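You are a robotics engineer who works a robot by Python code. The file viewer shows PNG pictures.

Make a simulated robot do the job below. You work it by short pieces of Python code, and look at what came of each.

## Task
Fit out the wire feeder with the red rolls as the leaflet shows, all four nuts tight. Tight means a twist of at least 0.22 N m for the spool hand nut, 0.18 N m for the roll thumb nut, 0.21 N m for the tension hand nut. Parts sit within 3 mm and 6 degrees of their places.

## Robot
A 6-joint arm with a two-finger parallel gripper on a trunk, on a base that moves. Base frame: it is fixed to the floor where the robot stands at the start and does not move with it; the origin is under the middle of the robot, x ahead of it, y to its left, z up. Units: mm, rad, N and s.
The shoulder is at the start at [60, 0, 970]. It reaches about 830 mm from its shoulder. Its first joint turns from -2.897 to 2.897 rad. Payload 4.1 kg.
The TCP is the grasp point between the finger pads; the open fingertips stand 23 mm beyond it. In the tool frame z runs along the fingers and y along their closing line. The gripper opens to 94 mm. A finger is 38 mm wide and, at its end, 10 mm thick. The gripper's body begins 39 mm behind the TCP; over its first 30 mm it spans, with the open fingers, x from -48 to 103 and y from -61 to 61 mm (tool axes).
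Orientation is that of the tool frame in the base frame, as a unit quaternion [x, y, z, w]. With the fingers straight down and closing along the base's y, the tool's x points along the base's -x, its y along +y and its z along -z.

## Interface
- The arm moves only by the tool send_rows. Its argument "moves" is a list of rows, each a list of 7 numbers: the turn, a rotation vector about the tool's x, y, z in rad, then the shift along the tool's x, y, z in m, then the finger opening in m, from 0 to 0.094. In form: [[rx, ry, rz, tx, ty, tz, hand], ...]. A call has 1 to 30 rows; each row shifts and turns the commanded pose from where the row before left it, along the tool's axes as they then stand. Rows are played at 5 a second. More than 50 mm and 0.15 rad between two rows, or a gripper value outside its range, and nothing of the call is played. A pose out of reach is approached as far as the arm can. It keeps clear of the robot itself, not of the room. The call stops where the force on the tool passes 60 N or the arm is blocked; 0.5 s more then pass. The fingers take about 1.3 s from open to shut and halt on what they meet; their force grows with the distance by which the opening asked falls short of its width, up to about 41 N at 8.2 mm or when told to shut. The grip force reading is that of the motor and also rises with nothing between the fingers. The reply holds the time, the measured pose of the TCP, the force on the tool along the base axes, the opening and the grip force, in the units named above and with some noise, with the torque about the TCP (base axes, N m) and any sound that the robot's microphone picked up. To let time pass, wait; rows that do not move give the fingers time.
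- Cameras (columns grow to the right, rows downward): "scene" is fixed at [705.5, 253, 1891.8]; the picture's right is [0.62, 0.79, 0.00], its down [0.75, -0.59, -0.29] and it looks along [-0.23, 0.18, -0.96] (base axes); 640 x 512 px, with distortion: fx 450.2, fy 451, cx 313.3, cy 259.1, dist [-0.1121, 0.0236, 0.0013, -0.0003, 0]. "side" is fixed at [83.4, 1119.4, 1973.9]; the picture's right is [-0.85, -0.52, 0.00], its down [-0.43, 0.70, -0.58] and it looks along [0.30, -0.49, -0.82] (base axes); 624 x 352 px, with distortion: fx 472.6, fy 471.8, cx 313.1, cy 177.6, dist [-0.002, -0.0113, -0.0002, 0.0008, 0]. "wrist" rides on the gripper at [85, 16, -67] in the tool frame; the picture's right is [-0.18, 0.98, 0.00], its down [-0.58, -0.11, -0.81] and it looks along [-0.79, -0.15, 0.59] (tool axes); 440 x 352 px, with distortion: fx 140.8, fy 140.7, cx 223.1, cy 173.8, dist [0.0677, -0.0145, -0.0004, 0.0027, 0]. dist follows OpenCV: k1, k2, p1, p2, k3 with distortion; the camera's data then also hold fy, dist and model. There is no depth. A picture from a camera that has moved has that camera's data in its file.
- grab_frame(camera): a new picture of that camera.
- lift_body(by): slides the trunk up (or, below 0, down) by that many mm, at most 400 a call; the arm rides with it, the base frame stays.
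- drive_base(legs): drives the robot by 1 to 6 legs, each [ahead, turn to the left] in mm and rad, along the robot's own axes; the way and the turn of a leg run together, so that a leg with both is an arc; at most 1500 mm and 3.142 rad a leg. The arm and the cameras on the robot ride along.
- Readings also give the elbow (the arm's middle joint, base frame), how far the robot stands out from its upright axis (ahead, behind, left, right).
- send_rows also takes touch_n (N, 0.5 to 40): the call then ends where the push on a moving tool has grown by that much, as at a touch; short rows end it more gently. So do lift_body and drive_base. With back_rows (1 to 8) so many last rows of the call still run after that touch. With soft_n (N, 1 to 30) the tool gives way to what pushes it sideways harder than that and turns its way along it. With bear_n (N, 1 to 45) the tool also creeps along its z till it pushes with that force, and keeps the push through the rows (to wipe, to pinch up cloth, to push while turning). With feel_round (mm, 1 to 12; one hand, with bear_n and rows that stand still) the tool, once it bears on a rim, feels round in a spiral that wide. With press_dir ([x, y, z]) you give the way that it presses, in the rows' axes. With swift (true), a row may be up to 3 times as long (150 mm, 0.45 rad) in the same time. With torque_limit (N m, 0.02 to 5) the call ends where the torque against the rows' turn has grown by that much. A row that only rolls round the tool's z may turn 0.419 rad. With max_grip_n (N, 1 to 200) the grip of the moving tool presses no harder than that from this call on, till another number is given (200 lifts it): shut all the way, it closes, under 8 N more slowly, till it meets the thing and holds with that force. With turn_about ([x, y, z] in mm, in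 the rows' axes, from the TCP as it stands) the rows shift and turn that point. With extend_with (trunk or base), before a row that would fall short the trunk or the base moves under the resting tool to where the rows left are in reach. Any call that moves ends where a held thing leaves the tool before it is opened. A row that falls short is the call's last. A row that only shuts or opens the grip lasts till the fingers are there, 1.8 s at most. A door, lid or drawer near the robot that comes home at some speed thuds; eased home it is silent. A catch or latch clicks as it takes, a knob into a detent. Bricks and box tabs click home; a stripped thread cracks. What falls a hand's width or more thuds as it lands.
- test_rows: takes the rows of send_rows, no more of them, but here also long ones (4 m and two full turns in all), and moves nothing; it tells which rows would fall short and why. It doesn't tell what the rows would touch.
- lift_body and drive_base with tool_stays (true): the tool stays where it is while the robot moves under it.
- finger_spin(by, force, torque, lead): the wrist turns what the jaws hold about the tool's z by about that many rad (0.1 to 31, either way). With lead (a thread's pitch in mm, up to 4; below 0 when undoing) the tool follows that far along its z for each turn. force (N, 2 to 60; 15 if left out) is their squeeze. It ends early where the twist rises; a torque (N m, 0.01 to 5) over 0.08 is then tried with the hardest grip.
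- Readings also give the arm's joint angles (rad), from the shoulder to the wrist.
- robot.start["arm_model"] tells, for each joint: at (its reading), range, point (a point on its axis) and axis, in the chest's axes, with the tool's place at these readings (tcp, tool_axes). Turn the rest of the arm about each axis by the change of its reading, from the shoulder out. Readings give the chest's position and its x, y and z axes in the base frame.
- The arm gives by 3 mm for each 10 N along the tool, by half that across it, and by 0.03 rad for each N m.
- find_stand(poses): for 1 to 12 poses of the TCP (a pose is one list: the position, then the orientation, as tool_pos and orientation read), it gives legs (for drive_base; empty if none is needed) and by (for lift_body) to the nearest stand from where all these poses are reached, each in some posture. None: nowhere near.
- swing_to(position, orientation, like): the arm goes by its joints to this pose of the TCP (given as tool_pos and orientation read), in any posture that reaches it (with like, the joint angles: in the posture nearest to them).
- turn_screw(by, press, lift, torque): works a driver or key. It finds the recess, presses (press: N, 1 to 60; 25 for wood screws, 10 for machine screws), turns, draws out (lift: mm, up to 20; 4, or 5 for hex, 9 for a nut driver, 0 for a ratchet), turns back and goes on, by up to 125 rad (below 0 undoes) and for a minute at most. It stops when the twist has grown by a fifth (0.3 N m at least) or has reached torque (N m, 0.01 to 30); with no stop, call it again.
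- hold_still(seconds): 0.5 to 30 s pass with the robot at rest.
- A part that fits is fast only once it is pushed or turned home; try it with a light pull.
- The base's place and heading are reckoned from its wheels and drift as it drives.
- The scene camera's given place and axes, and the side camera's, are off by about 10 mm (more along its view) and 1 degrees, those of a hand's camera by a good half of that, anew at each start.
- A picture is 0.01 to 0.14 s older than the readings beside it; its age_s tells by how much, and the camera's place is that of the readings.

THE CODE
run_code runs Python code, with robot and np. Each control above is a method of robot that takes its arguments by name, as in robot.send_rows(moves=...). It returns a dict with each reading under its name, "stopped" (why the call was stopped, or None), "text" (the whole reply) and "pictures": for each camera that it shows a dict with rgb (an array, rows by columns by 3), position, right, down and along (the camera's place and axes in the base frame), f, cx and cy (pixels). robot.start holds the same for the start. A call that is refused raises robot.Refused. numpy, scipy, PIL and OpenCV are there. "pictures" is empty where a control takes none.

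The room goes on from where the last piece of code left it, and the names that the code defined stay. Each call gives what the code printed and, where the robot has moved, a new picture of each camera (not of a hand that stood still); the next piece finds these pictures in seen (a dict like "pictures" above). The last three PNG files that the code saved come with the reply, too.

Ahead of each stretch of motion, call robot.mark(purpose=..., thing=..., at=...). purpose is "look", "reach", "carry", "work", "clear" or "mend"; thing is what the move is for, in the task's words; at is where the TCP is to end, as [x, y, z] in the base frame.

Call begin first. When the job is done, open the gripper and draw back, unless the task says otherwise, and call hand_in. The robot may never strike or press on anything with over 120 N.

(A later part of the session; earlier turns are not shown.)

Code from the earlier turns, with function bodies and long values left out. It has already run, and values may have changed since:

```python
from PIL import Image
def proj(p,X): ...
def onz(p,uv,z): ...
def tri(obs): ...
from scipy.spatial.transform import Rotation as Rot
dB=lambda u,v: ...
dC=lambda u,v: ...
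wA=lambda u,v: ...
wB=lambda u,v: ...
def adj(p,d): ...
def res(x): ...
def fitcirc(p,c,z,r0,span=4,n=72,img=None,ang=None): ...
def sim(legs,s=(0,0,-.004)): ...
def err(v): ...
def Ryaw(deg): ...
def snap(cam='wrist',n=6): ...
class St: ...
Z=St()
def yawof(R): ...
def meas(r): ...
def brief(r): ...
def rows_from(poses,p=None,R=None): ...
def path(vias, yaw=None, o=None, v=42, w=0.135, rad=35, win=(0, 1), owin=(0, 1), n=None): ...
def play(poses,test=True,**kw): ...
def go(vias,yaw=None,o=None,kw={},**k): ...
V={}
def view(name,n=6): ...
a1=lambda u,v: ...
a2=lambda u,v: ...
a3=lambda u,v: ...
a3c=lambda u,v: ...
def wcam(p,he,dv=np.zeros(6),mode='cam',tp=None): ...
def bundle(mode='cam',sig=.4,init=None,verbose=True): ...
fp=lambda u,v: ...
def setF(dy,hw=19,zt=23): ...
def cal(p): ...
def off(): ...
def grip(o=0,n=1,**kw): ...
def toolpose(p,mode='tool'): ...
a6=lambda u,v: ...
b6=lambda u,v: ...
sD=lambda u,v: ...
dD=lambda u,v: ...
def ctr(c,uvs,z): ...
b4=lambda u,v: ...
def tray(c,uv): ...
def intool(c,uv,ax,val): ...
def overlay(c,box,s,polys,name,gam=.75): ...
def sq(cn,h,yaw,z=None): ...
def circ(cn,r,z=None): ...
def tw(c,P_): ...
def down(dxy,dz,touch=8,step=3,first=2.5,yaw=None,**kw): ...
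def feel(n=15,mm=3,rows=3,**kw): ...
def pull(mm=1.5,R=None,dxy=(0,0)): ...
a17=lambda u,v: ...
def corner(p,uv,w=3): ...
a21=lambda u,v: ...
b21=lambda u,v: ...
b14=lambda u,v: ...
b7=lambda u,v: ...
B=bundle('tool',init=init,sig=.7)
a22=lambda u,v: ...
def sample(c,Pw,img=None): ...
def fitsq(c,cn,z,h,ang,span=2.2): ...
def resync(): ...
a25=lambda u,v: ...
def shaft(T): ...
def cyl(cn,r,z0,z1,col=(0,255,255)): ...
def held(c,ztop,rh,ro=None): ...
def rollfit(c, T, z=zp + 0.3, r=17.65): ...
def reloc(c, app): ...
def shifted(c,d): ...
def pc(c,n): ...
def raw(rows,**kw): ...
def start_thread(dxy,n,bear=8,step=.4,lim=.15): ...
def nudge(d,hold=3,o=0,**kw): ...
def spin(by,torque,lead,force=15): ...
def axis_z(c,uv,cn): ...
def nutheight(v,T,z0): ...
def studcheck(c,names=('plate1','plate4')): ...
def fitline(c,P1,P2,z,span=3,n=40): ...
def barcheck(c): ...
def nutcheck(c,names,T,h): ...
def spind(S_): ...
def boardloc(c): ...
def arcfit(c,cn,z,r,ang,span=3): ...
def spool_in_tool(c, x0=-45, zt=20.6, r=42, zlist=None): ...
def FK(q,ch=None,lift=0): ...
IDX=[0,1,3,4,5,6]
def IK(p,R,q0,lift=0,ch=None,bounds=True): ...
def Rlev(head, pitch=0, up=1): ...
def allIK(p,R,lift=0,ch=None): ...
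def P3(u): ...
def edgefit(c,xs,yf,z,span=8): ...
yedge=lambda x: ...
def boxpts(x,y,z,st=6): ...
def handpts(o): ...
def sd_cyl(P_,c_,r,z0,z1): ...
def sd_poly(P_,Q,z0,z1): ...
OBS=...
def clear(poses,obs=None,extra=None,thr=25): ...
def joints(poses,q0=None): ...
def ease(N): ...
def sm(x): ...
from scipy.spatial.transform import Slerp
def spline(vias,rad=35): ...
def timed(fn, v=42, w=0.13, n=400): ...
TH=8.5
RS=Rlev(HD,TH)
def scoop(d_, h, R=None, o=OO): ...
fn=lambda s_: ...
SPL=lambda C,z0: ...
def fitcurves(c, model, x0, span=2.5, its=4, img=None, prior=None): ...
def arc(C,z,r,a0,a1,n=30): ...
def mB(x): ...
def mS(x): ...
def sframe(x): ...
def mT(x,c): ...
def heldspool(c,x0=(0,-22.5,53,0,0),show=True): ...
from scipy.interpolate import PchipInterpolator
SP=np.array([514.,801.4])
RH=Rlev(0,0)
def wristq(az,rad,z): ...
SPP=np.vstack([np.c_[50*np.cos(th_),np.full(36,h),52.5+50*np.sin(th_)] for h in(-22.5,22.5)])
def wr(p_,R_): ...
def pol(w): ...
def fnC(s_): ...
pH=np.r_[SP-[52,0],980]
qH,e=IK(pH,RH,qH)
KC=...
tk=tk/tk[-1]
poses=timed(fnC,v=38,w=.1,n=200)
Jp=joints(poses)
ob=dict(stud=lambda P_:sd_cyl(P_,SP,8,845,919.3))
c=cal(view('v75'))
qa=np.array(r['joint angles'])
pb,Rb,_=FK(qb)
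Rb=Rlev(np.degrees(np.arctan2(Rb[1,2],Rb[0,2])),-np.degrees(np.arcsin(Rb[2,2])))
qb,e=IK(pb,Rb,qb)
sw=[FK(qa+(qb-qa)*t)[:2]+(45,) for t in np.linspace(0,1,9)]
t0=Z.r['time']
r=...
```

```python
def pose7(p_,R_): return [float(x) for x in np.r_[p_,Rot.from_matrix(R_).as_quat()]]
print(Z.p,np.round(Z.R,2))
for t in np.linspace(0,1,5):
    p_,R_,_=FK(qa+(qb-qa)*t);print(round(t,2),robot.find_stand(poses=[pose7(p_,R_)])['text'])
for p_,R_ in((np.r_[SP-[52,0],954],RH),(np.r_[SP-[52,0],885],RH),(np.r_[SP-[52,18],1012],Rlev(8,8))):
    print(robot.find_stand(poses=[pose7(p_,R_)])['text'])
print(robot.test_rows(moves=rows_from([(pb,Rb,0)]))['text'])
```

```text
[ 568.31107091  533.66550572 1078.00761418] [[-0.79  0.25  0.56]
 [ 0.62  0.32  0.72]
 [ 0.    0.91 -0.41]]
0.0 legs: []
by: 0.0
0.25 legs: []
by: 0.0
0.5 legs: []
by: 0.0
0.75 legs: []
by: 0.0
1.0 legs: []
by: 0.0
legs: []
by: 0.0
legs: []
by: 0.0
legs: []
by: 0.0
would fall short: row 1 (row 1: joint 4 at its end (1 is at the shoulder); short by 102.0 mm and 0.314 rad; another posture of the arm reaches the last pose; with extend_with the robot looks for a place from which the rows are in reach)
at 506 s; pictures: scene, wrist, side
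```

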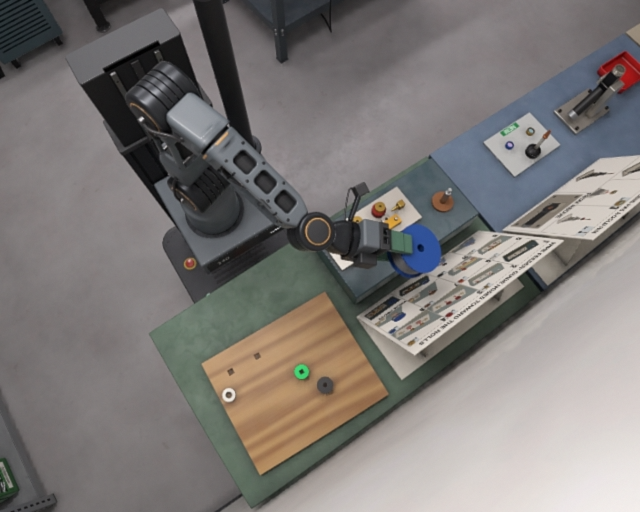

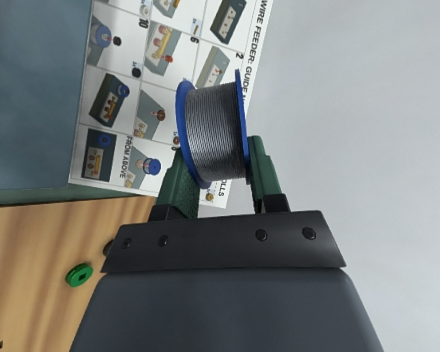

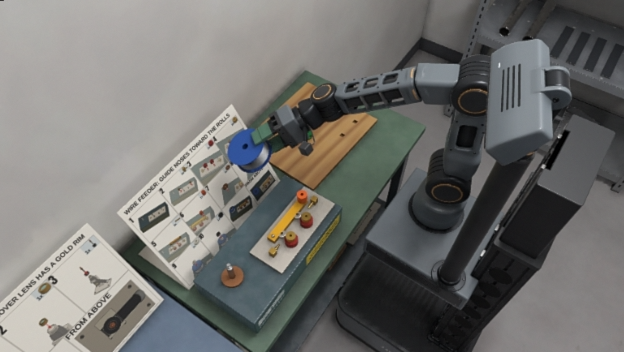

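```python
qa=np.array(Z.r['joint angles']);pA,RA,_=FK(qa);print((pA-Z.p).round(1),np.degrees(Rot.from_matrix(RA@Z.R.T).as_rotvec()).round(2))
def jrows(qs):
    Ps=[FK(q)[:2]+(0,) for q in qs];return rows_from(Ps,pA,RA)
for n in(8,9,14,29):
    qs=[qa+(qb-qa)*t for t in np.linspace(0,1,n+1)[1:]];tx=robot.test_rows(moves=jrows(qs))['text'];print(n,np.round([q[5] for q in qs],2),tx)
for n in(6,7,20):
    qq=qa.copy();qq[5]=-.35
    qs=[qa+(qq-qa)*t for t in np.linspace(0,1,n+1)[1:]];tx=robot.test_rows(moves=jrows(qs))['text'];print(n,np.round([q[5] for q in qs],2),tx)
```

```text
[3.5 1.7 0.3] [ 0.01  0.32 -0.14]
8 [ 0.42  0.27  0.12 -0.03 -0.17 -0.32 -0.47 -0.62] every row is in reach
9 [ 0.44  0.3   0.17  0.04 -0.09 -0.22 -0.36 -0.49 -0.62] every row is in reach
14 [ 0.48  0.4   0.31  0.23  0.14  0.06 -0.03 -0.11 -0.2  -0.28 -0.37 -0.45 -0.54 -0.62] every row is in reach
29 [ 0.53  0.49  0.45  0.41  0.36  0.32  0.28  0.24  0.2   0.16  0.12  0.08  0.04 -0.   -0.05 -0.09 -0.13 -0.17 -0.21 -0.25 -0.29 -0.33 -0.37 -0.41 -0.46 -0.5
 -0.54 -0.58 -0.62] every row is in reach
6 [ 0.42  0.26  0.11 -0.04 -0.2  -0.35] every row is in reach
7 [ 0.44  0.31  0.18  0.04 -0.09 -0.22 -0.35] every row is in reach
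20 [ 0.52  0.48  0.43  0.39  0.34  0.29  0.25  0.2   0.16  0.11  0.06  0.02 -0.03 -0.07 -0.12 -0.17 -0.21 -0.26 -0.3  -0.35] every row is in reach
at 506 s; pictures: scene, wrist, side
```

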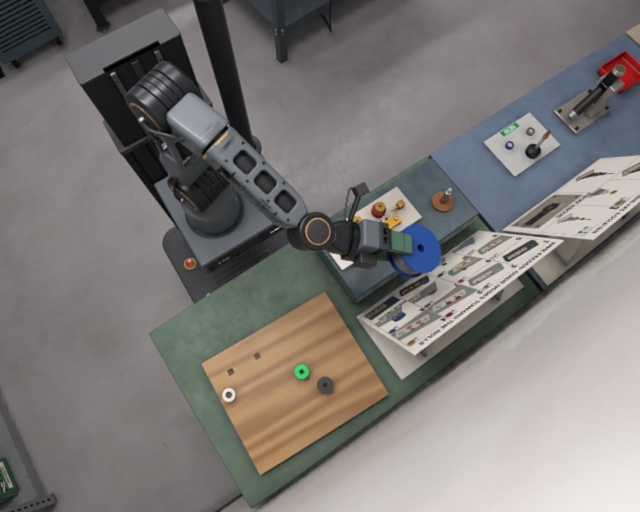

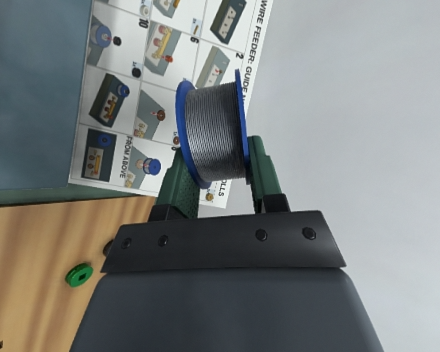

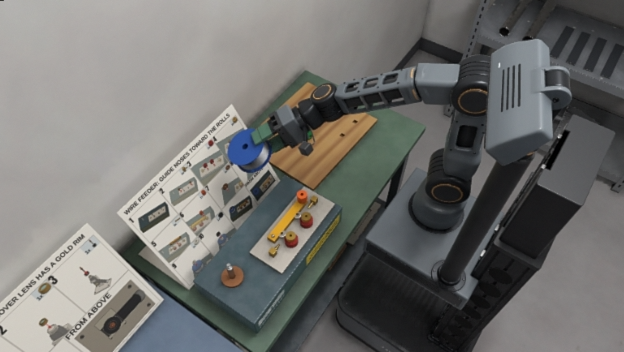

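```python
def rel(p_,R_): return Z.p+Z.R@RA.T@(p_-pA),Z.R@RA.T@R_,0
ts=np.cumsum([.35,.7]+[1]*9);ts/=ts[-1]
P1=[rel(*FK(qa+(qb-qa)*t)[:2]) for t in ts]
pb2,Rb2,_=P1[-1];pH=np.r_[SP-[52,0],954]
sp_=spline([pb2,np.r_[SP-[50,22],1030],pH+[0,0,24],pH],40);sl=Slerp([0,1],Rot.from_matrix([Rb2,RH]))
ts=np.cumsum([1]*7+[.85,.65,.45,.25]);ts/=ts[-1]
P2=[(sp_(t),sl(min(1,t/.85)).as_matrix(),0) for t in ts]
poses=P1+P2+[P2[-1]]*2
rw=np.array(rows_from(poses));print(np.linalg.norm(rw[:,:3],axis=1).round(2),(np.linalg.norm(rw[:,3:6],axis=1)*1e3).round(0))
clear([(p_,R_,45) for p_,R_,o in poses],ob,extra=SPP,thr=50)
r=play(poses);print(r['joint angles'],'rot err',np.degrees(Rot.from_matrix(meas(r)[1]@RH.T).as_rotvec()).round(2))
c=cal(view('v76'));xH2=heldspool(c,show=False)
s=snap('scene',8);cS=dict(B.c['S'],rgbf=s['rgbf'],rgb=s['rgb']);d=snap('side',8);cD=dict(B.c['D'],rgbf=d['rgbf'],rgb=d['rgb'])
overlay(c,(20,30,300,230),5,[],'w.png',.7)
overlay(cS,(380,130,500,250),8,[],'s.png');overlay(cD,(170,210,320,330),8,[],'d.png');
```

```text
[0.02 0.05 0.06 0.06 0.06 0.06 0.06 0.06 0.06 0.07 0.07 0.07 0.07 0.07 0.07 0.07 0.07 0.07 0.05 0.   0.   0.   0.   0.  ] [ 7. 14. 19. 18. 18. 18. 18. 19. 20. 21. 22. 18. 18. 18. 18. 18. 18. 18. 16. 12.  8.  5.  0.  0.]
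{('fing', 'stud'): (21.1, 21), ('body', 'parts'): (40.5, 23), ('held', 'stud'): (43.3, 23)}
t 510.9 pos [464.9 800.8 952.4] yaw -89.8 tilt [57.29  0.23] F [-0.3, 1.1, -10.3] T [0.02, 0.5, 0.0] open 45.1 grip 40.6 q7 0.824 trunk 190.0 {'mean force': [-0.38, 0.14, -10.36], "joints allow a turn about the tool's z of": [2.094, -3.84]}
   off cmd [ 2.9 -0.6 -1.6] rows 24
[-1.377, 0.754, 0.0, 1.625, 1.381, -1.381, 0.824] rot err [-0.23  0.46  0.23]
v76 cam in tool [ 85.   15.4 -68.4]
  res [(-0.21, 0.27), (-0.19, 0.31), (0.21, 0.21), (0.7, 0.77), (-0.79, 0.79), (0.13, 0.28), (-0.67, 0.88)]
spool in tool [ -0.61 -20.29  50.89] droop,roll deg [-0.84 -2.63]
at 511 s; pictures: scene, wrist, side, w.png, s.png, d.png
```

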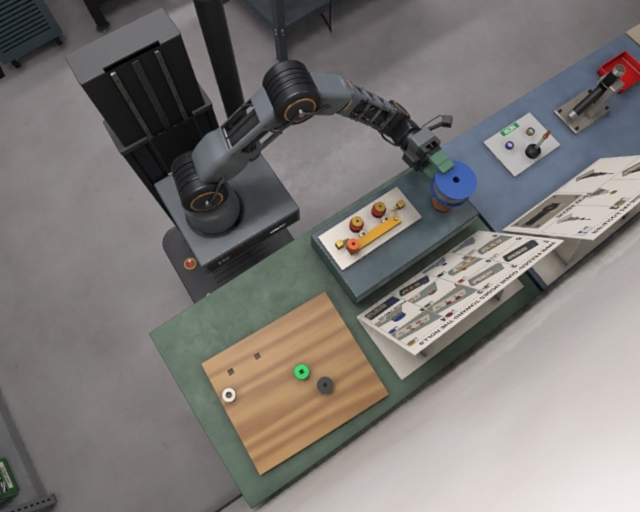

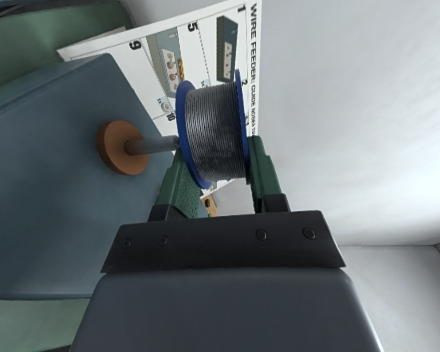

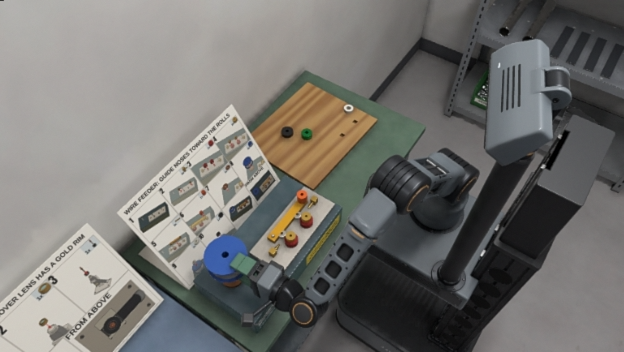

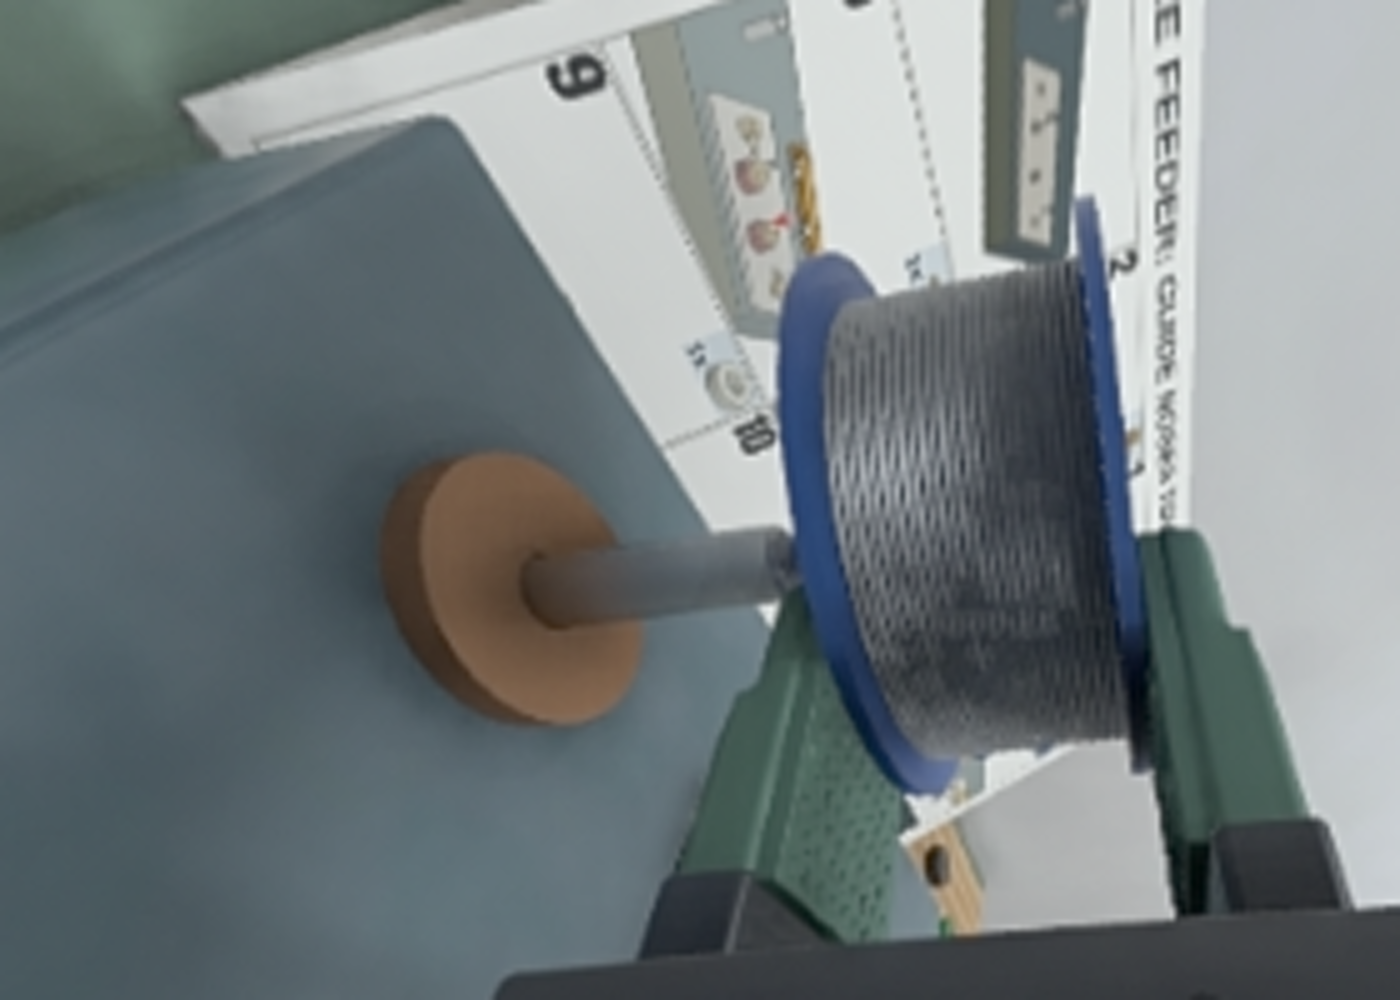

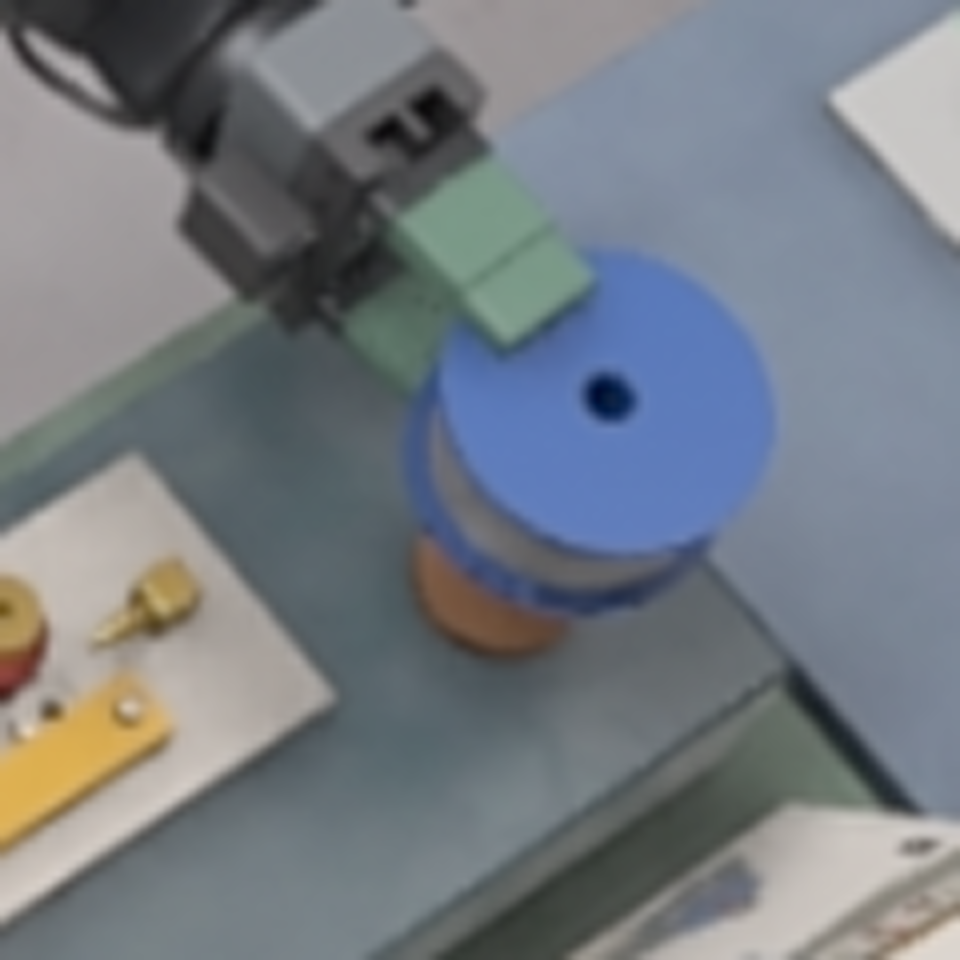

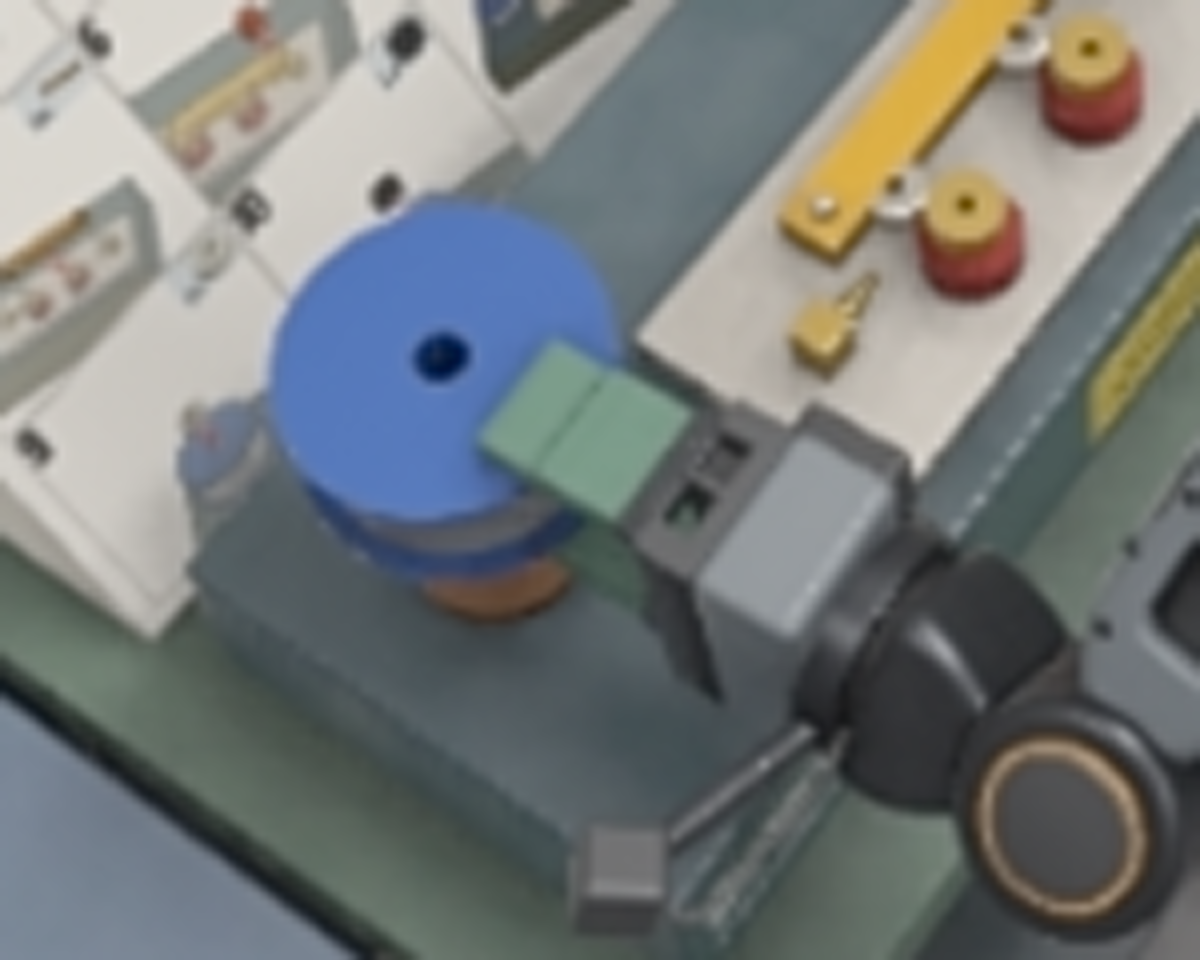

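```python
def silh(cam,C,r,z0,z1,n=15):
    v=cam['position'][:2]-np.array(C[:2]);az=np.arctan2(v[1],v[0]);b=np.arccos(r/np.linalg.norm(v))
    return [np.c_[np.full(n,C[0]+r*np.cos(az+sg*b)),np.full(n,C[1]+r*np.sin(az+sg*b)),np.linspace(z0,z1,n)] for sg in(1,-1)]
ac=np.degrees(np.arctan2(*(c['position'][:2]-SP)[::-1]))
def mD(x): return [arc(x,x[2],x[3],ac-150,ac+150,50),arc(x,x[2]-8,x[3],ac-65,ac+65,25)]+silh(c,x[4:6],x[6],888,899)[:1]+silh(c,x[4:6],x[6],892,899)[1:]+silh(c,x[4:6],x[6],858,870)
xD=fitcurves(c,mD,[515,801.4,853,25,515,801.4,7.6],3,prior=lambda x:[(x[3]-25)*20,(x[4]-x[0])*3,(x[5]-x[1])*3]);print('disc/spindle wrist',xD.round(2))
def mT2(x,c):
    o=np.array(x[:3]);Rr=Rot.from_rotvec([x[3],0,x[4]]).as_matrix()
    def A(h,r,a0,a1,n=30):
        a=np.radians(np.linspace(a0,a1,n));return tw(c,np.c_[r*np.cos(a),np.full(n,h),r*np.sin(a)]@Rr.T+o)
    cc=c['T_R'].T@(c['position']-c['T_p'])-o;az=np.arctan2(cc[2],cc[0]);D=np.hypot(cc[0],cc[2]);rw=x[5]
    def Sil(sg,r,h0,h1,n):
        a=az+sg*np.arccos(r/D);return tw(c,np.c_[np.full(n,r*np.cos(a)),np.linspace(h0,h1,n),np.full(n,r*np.sin(a))]@Rr.T+o)
    return [A(0,50,-45,8),A(45,50,-52,8),Sil(1,rw,10,36,20),Sil(-1,rw,12,38,20),A(2.8,50,15,35,12),A(2.8,50,-150,-128,12),Sil(1,50,42.8,44.4,4),Sil(-1,50,42.8,44.4,4)]
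for k in('v74','v75','v76'):
    ck=cal(V[k]);x=fitcurves(ck,lambda x:mT2(x,ck),[0,-22.4,52,0,0,42.8],2,prior=lambda x:[x[4]*600,x[3]*100,(x[1]+22.5)*2]);print(k,x[:3].round(2),np.degrees(x[3:5]).round(2),x[5].round(2))
xT=x;bore=tw(c,xT[:3]);print('bore bottom',bore.round(2),'to spindle',(xD[4:6]-bore[:2]).round(2))
overlay(c,(80,50,270,210),7,[(np.r_[q,q[::-1]],(255,255,0)) for q in mT2(xT,c)+mD(xD)],'w.png',.65)
top=tw(c,xT[:3]+[0,45,0])
a=fitcirc(cS,top,top[2],49.8,4,ang=np.radians(np.linspace(-60,130,50)));a2=fitcirc(cS,a[0],top[2],7.5,3)
b=fitcirc(cD,top,top[2],49.8,4,ang=np.radians(np.linspace(-100,120,50)));b2=fitcirc(cD,b[0],top[2],7.5,3);print(top.round(1),a,a2,b,b2)
print('disc S',fitcirc(cS,SP,845.3,25,4,ang=np.radians(np.linspace(-130,-30,30))),'disc D',fitcirc(cD,SP,845.3,25,4,ang=np.radians(np.linspace(100,180,30))))
```

```text
res [(-0.2, 0.2), (0.41, 0.41), (-0.01, 0.11), (-0.1, 0.2), (-0.01, 0.31), (0.3, 0.8)]
disc/spindle wrist [505.19 810.45 865.27  25.   505.27 810.65   7.05]
  res [(0.09, 0.19), (-0.0, 0.1), (-0.0, 0.1), (0.0, 0.1), (-0.0, 0.1), (-0.0, 0.05), (-0.06, 0.06), (0.16, 0.16)]
v74 [ -0.53 -22.57  51.47] [-0.05  0.  ] 42.75
  res [(0.0, 0.1), (-0.01, 0.11), (-0.0, 0.1), (-0.01, 0.11), (-0.01, 0.1), (-0.09, 0.09), (0.05, 0.1), (-0.01, 0.01)]
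v75 [ -0.75 -22.55  51.76] [-0.02  0.01] 42.84
  res [(0.0, 0.1), (0.01, 0.1), (0.05, 0.19), (0.1, 0.2), (0.09, 0.1), (-0.05, 0.15), (-0.15, 0.15), (0.01, 0.01)]
v76 [ -0.72 -22.6   51.72] [0.06 0.  ] 42.89
bore bottom [516.44 800.18 929.37] to spindle [-11.17  10.46]
[516.8 800.3 974.4] (array([515.45333937, 798.48416702]), np.float64(50.037083745465694), np.float64(0.20066357706417293)) (array([516.20065156, 798.94957148]), np.float64(7.615592481196409), np.float64(0.1991279419677663)) (array([514.54462085, 801.12890231]), np.float64(50.00701454541944), np.float64(0.31367658841168833)) (array([515.18356632, 801.16799036]), np.float64(7.725262561468114), np.float64(0.11191799884546105))
disc S (array([514.18548561, 802.42802879]), np.float64(25.595728485045203), np.float64(0.15419125993875937)) disc D (array([516.74640385, 800.44672737]), np.float64(25.977320733661998), np.float64(0.1963197817973139))
at 511 s; pictures: w.png
```

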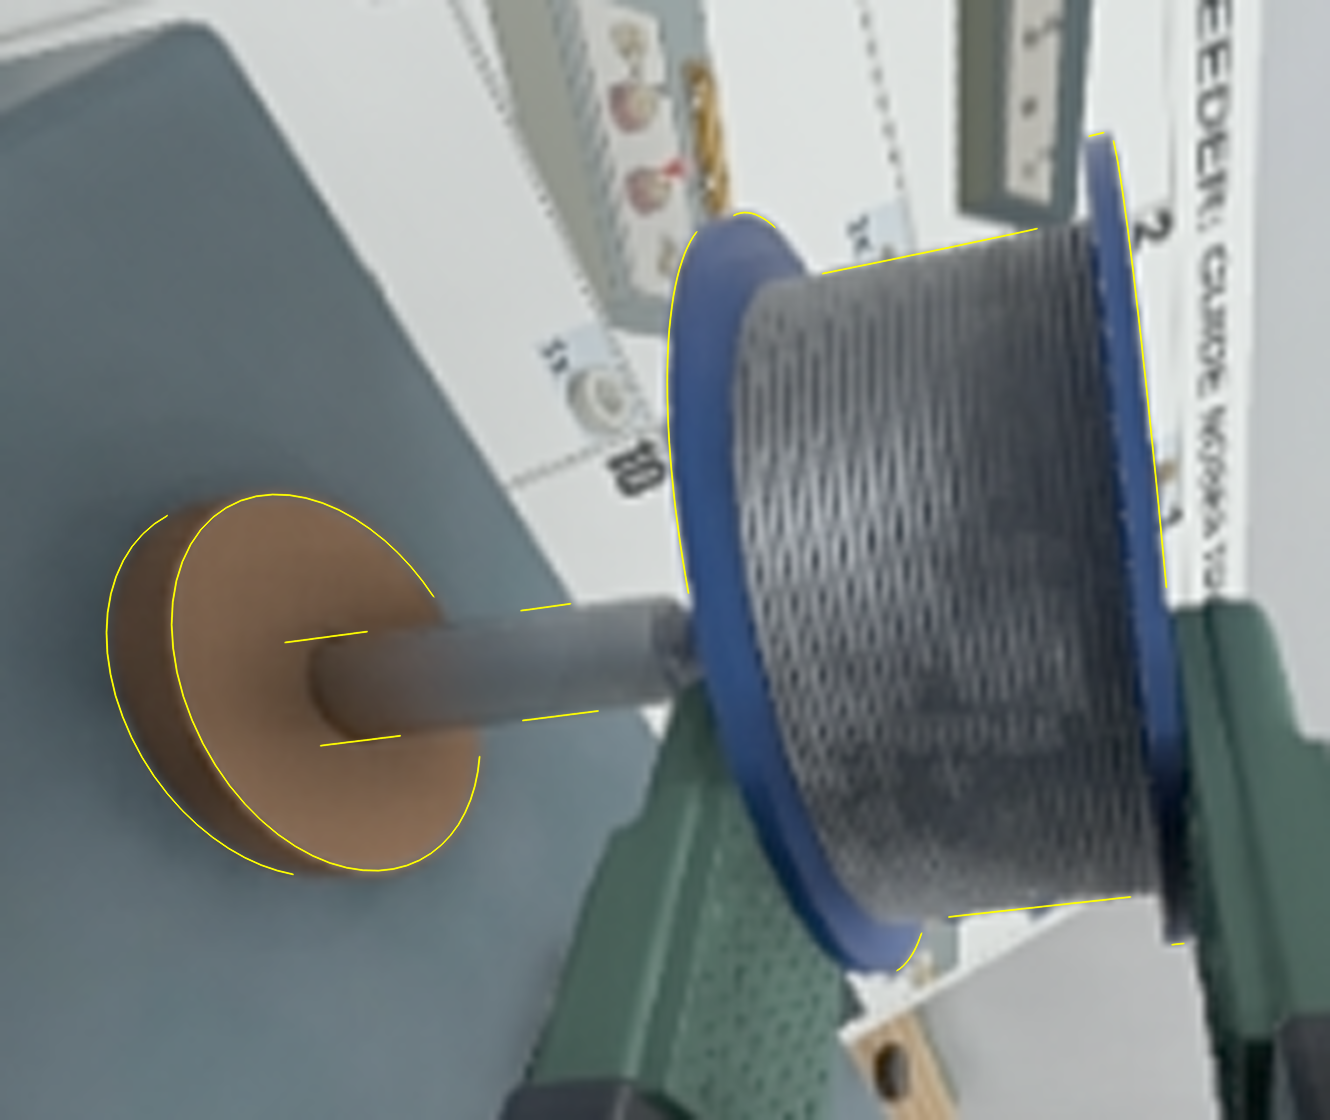

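```python
def mD(x,c): 
    ac=np.degrees(np.arctan2(*(c['position'][:2]-SP)[::-1]))
    return [arc(x,x[2],27.5,ac-135,ac+135,50),arc(x,x[2]-8,27.5,ac-65,ac+65,25)]+silh(c,x[3:5],x[5],888,899)[:1]+silh(c,x[3:5],x[5],892,899)[1:]+silh(c,x[3:5],x[5],858,870)
xD=fitcurves(c,lambda x:mD(x,c),[516,801.4,854,516,801.4,7.6],2.5,prior=lambda x:[(x[3]-x[0])*3,(x[4]-x[1])*3]);print('disc/spindle wrist',xD.round(2),'to spindle',(xD[3:5]-bore[:2]).round(2))
print('in tool, disc',c['T_R'].T@(np.r_[xD[:3]]-c['T_p']))
X,e=tri([(cS,proj(cS,[*a[0],top[2]])),(cD,proj(cD,[*b[0],top[2]]))]);print('spool top',X.round(2),e)
X2,e=tri([(cS,proj(cS,[*a2[0],top[2]])),(cD,proj(cD,[*b2[0],top[2]]))]);print('bore top',X2.round(2),e)
print(B.P['spT'])
for nm in'SD':
    cc=B.c[nm];u=proj(cc,[*SP,900])[0].astype(int)
    globals()['im'+nm]=overlay(cc,(u[0]-22,u[1]-22,u[0]+22,u[1]+22),14,[(circ([*SP,919.3],5),(255,0,0)),(circ([*SP,903],7.5),(255,255,0)),(circ([*SP,845.3],7.5),(255,255,0))],None)
Image.fromarray(np.hstack([imS,imD])).save('s.png')
overlay(c,(80,50,270,210),7,[(np.r_[q,q[::-1]],(255,255,0)) for q in mD(xD,c)]+[(circ([*xD[3:5],903],7.5),(255,0,0))],'w.png',.65);
```

```text
res [(-0.01, 0.1), (0.09, 0.09), (0.09, 0.09), (0.09, 0.11), (-0.11, 0.11), (-0.01, 0.29)]
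disc/spindle wrist [514.74 802.95 855.33 514.78 803.     7.56] to spindle [-1.66  2.82]
in tool, disc [  2.30427633 -96.6496735   50.65558232]
spool top [515.23 800.19 971.98] [0.4, 0.4]
bore top [515.91 800.39 972.23] [0.2, 0.2]
[515.71387245 800.09866094 918.59976113]
at 511 s; pictures: s.png, w.png
```

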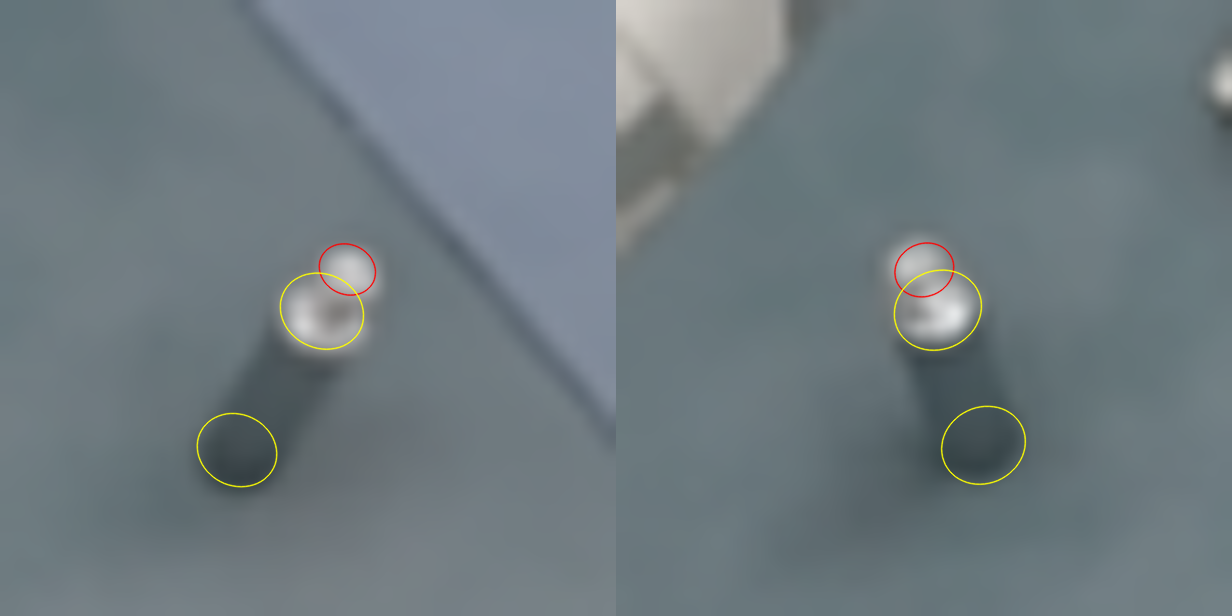

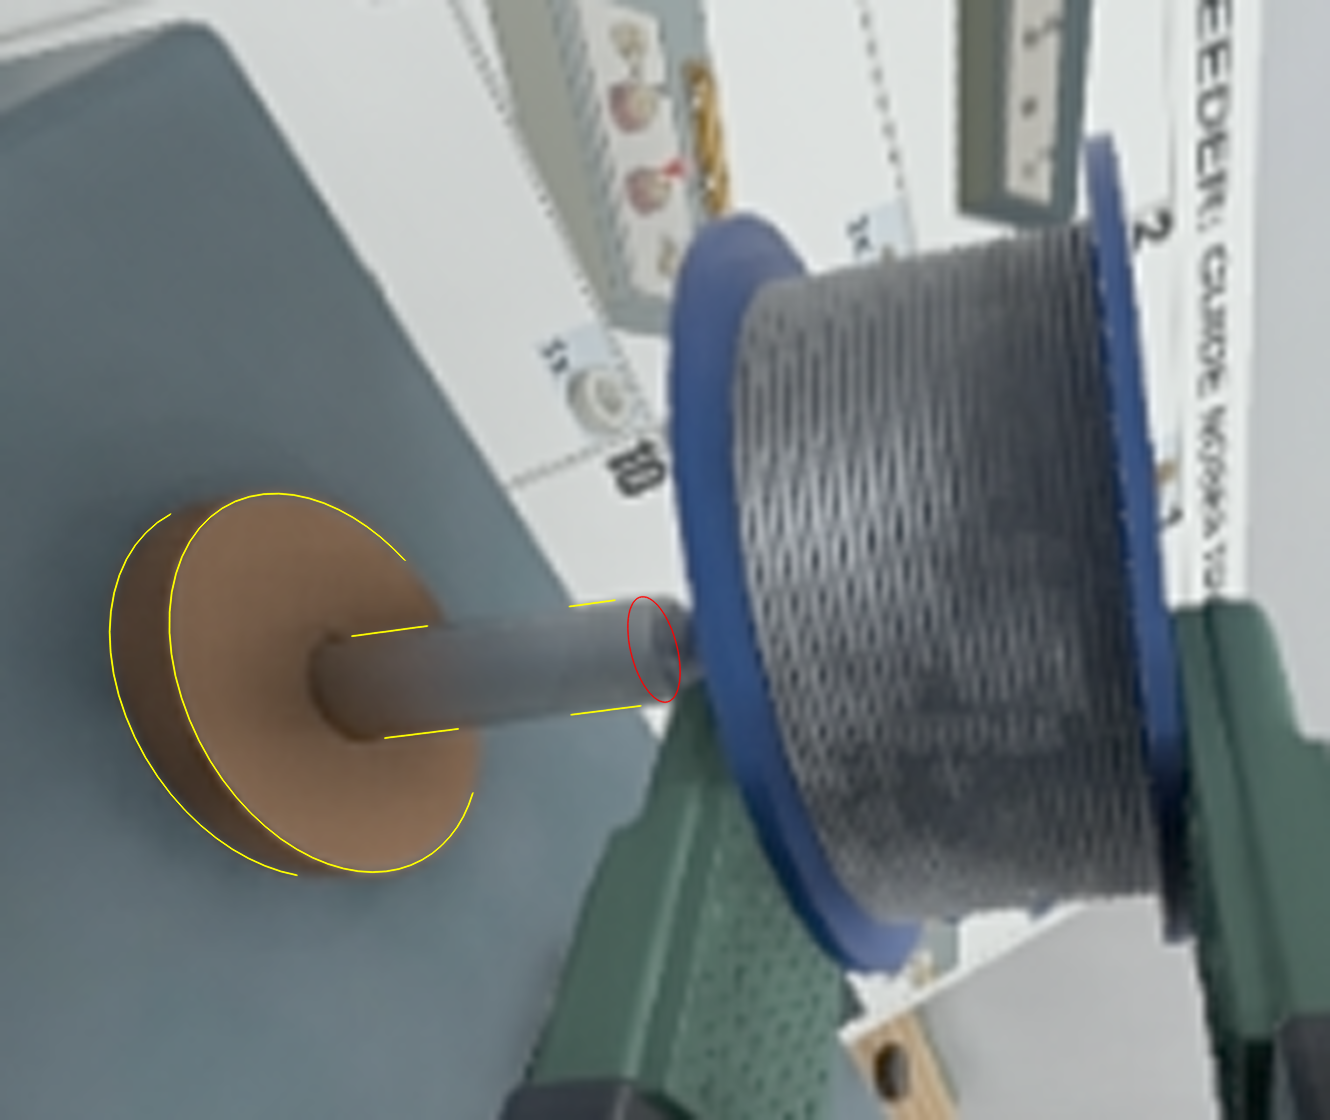

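```python
HC=onz(B.c['S'],np.array([[622,466],[858,316],[956,428],[708,590]])/2-.25,845.3);print(HC.round(0))
OBS['housing']=lambda P_:sd_poly(P_,HC,760,845.3)
RH2=Rlev(0,-.35)
p0=Z.p.copy();p1=p0+[-.45,1.9,-3];pe=p1*[1,1,0]+[0,0,p0[2]-53]
clear([(pe-[0,0,4.4],RH2,45)],thr=40)
robot.mark(purpose='carry',thing='blue spool',at=[float(x) for x in pe])
zs=[0,4,8,12,15,17.5,19.5,21.5,23.5,26,29,33,37,41,45,48,50]
r=play([(p1-[0,0,k],RH2,0) for k in zs]+[(pe,RH2,0)]*2,touch_n=6)
c=cal(view('v77'));x=fitcurves(c,lambda x:mT2(x,c),xT,2,prior=lambda x:[x[4]*600,x[3]*100,(x[1]+22.5)*2]);print(x[:3].round(2),np.degrees(x[3:5]).round(2),'bore',tw(c,x[:3]).round(1))
overlay(c,(60,30,320,290),4,[],'w.png',.65);
```

```text
[[379. 477. 845.]
 [397. 863. 845.]
 [597. 855. 845.]
 [569. 464. 845.]]
{('body', 'housing'): (-1.1, 0), ('fing', 'housing'): (13.6, 0), ('body', 'plate'): (23.2, 0), ('wrist', 'housing'): (37.2, 0)}
t 513.7 pos [463.3 803.6 926.4] yaw -90.2 tilt [57.29 -0.23] F [-0.6, -1.8, -7.6] T [-0.05, 0.39, -0.06] open 45.1 grip 41.2 q7 0.866 trunk 190.0 {'stopped': "stopped in row 11: the force on the tool changed by as much as was asked; the commanded pose now lies on the row's line, as far along as the tool got", "joints allow a turn about the tool's z of": [2.094, -3.84], 'stopped in row 11': "the force on the tool changed by as much as was asked; the commanded pose now lies on the row's line, as far along as the tool got"}
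   off cmd [0. 0. 0.] rows 19
v77 cam in tool [ 84.1  16.4 -66.3]
  res [(-0.0, 0.1), (-0.01, 0.2), (0.0, 0.15), (-0.01, 0.21), (-0.1, 0.1), (-0.1, 0.2), (-0.25, 0.25), (0.1, 0.1)]
[ -0.71 -22.48  51.76] [-0.1   0.02] bore [515.2 802.6 904.2]
at 514 s; pictures: scene, wrist, side, w.png
```

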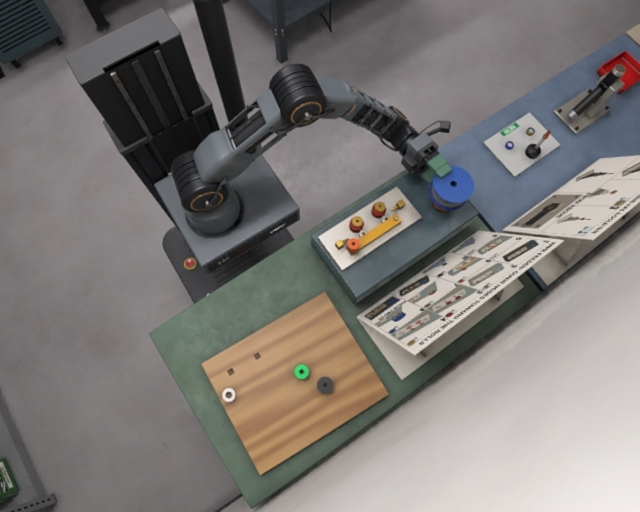

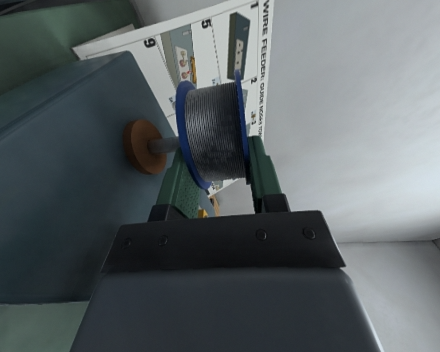

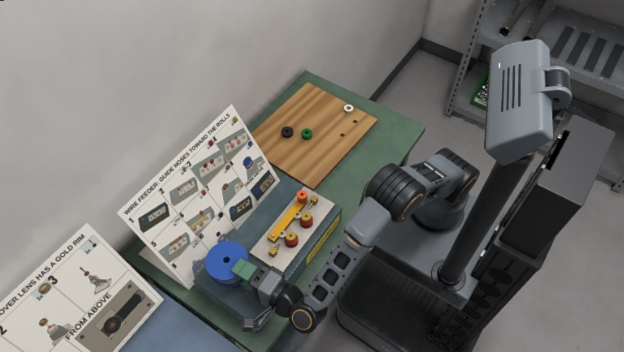

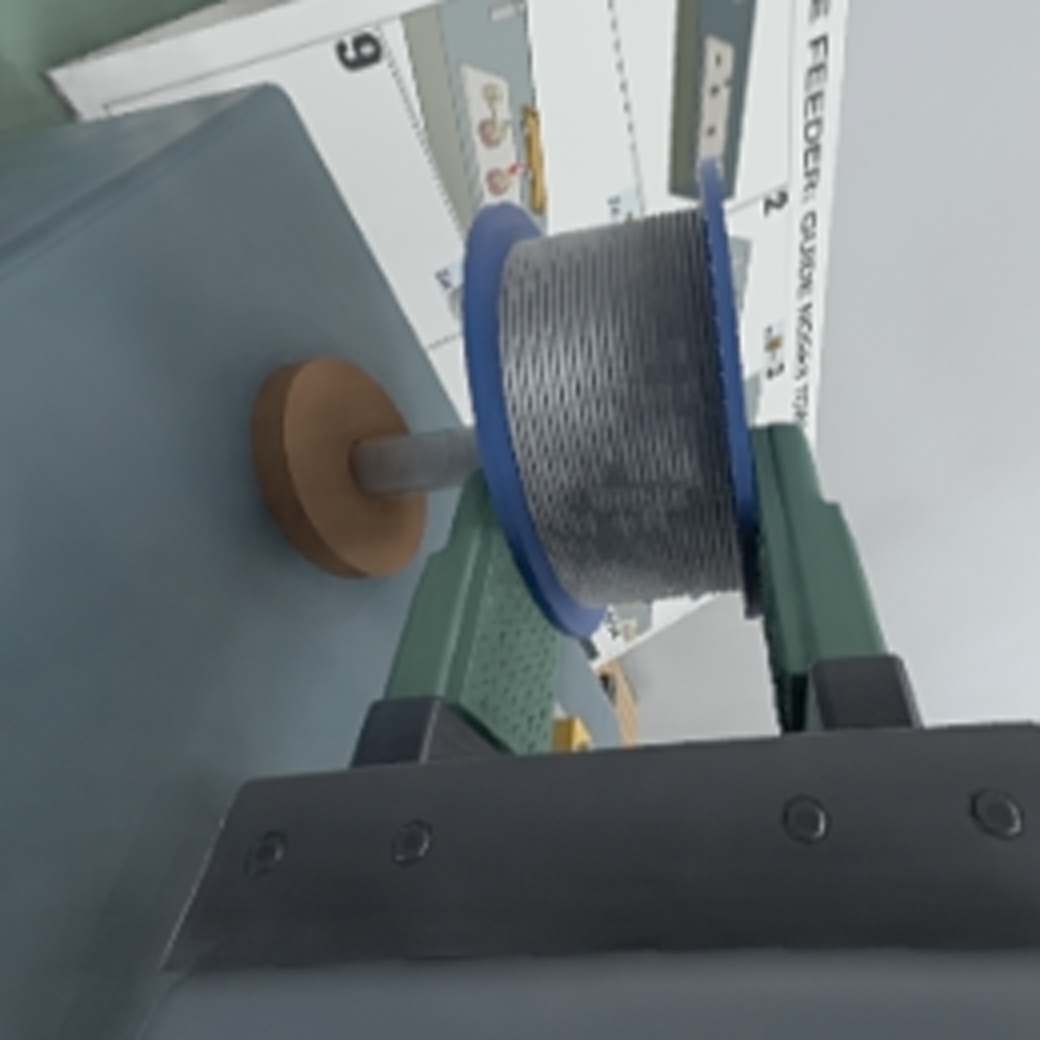

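```python
def align(c):
    x=fitcurves(c,lambda x:mT2(x,c),xT,2,prior=lambda x:[x[4]*600,x[3]*100,(x[1]+22.5)*2]);bore=tw(c,x[:3])
    ac=np.degrees(np.arctan2(*(c['position'][:2]-SP)[::-1]))
    m=lambda x:[arc(x,x[2],27.5,ac-125,ac+125,50),arc(x,x[2]-8,27.5,ac-65,ac+65,25)]+silh(c,x[3:5],x[5],860,882)
    xD=fitcurves(c,m,[514.8,803,855,514.8,803,7.6],2.5,prior=lambda x:[(x[3]-x[0])*3,(x[4]-x[1])*3]);print('wrist',xD.round(2),'to spindle',(xD[3:5]-bore[:2]).round(2),'bottom above disc',round(bore[2]-xD[2],1))
    s=snap('scene',8);cS=dict(B.c['S'],rgbf=s['rgbf'],rgb=s['rgb']);d=snap('side',8);cD=dict(B.c['D'],rgbf=d['rgbf'],rgb=d['rgb'])
    top=bore+[0,0,43]
    a=fitcirc(cS,top,top[2],49.8,4,ang=np.radians(np.linspace(-60,130,50)));a2=fitcirc(cS,a[0],top[2],7.5,3)
    b=fitcirc(cD,top,top[2],49.8,4,ang=np.radians(np.linspace(-100,120,50)));b2=fitcirc(cD,b[0],top[2],7.5,3)
    print('top',tri([(cS,proj(cS,[*a[0],top[2]])),(cD,proj(cD,[*b[0],top[2]]))]),tri([(cS,proj(cS,[*a2[0],top[2]])),(cD,proj(cD,[*b2[0],top[2]]))]))
align(c)
```

```text
res [(-0.0, 0.1), (-0.01, 0.2), (0.0, 0.15), (-0.01, 0.21), (-0.1, 0.1), (-0.1, 0.2), (-0.25, 0.25), (0.1, 0.1)]
  res [(-0.0, 0.1), (0.0, 0.1), (0.1, 0.2), (0.01, 0.11)]
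wrist [513.4  803.41 853.27 513.47 803.53   7.33] to spindle [-1.69  0.92] bottom above disc 50.9
top (array([515.29543573, 802.36463902, 948.43392684]), [0.0, 0.0]) (array([515.19267032, 802.27123565, 948.95141529]), [0.2, 0.2])
at 514 s; pictures: none, as the robot has not moved
```

```python
Z.R=RH2;p0=Z.p.copy();p1=p0+[-.4,-.8,.3]
zs=[0,1.5,3,5,8,12,16,20,23,25.5,27]
r=play([(p1-[0,0,k],RH2,0) for k in zs]+[(p1-[0,0,27],RH2,0)]*2,touch_n=9)
c=cal(view('v78'));x=fitcurves(c,lambda x:mT2(x,c),xT,2,prior=lambda x:[x[4]*600,x[3]*100,(x[1]+22.5)*2]);print(x[:3].round(2),np.degrees(x[3:5]).round(2),'bore',tw(c,x[:3]).round(1))
overlay(c,(60,30,320,290),4,[],'w.png',.65);
```

```text
t 516.4 pos [463.9 801.5 899.7] yaw -90.3 tilt [57.29 -0.29] F [2.5, -2.6, -8.9] T [0.01, 0.52, -0.09] open 45.1 grip 41.2 q7 0.913 trunk 190.0 {'mean force': [1.71, -2.0, -9.9], "joints allow a turn about the tool's z of": [2.094, -3.84]}
   off cmd [ 1.  -1.3  0. ] rows 13
v78 cam in tool [ 85.1  15.7 -67.9]
  res [(0.0, 0.15), (0.0, 0.1), (-0.04, 0.25), (-0.01, 0.16), (0.1, 0.15), (0.0, 0.25), (-0.05, 0.05), (0.1, 0.1)]
[ -0.74 -22.6   51.72] [-0.02 -0.  ] bore [515.7 800.5 877.3]
at 516 s; pictures: scene, wrist, side, w.png
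```

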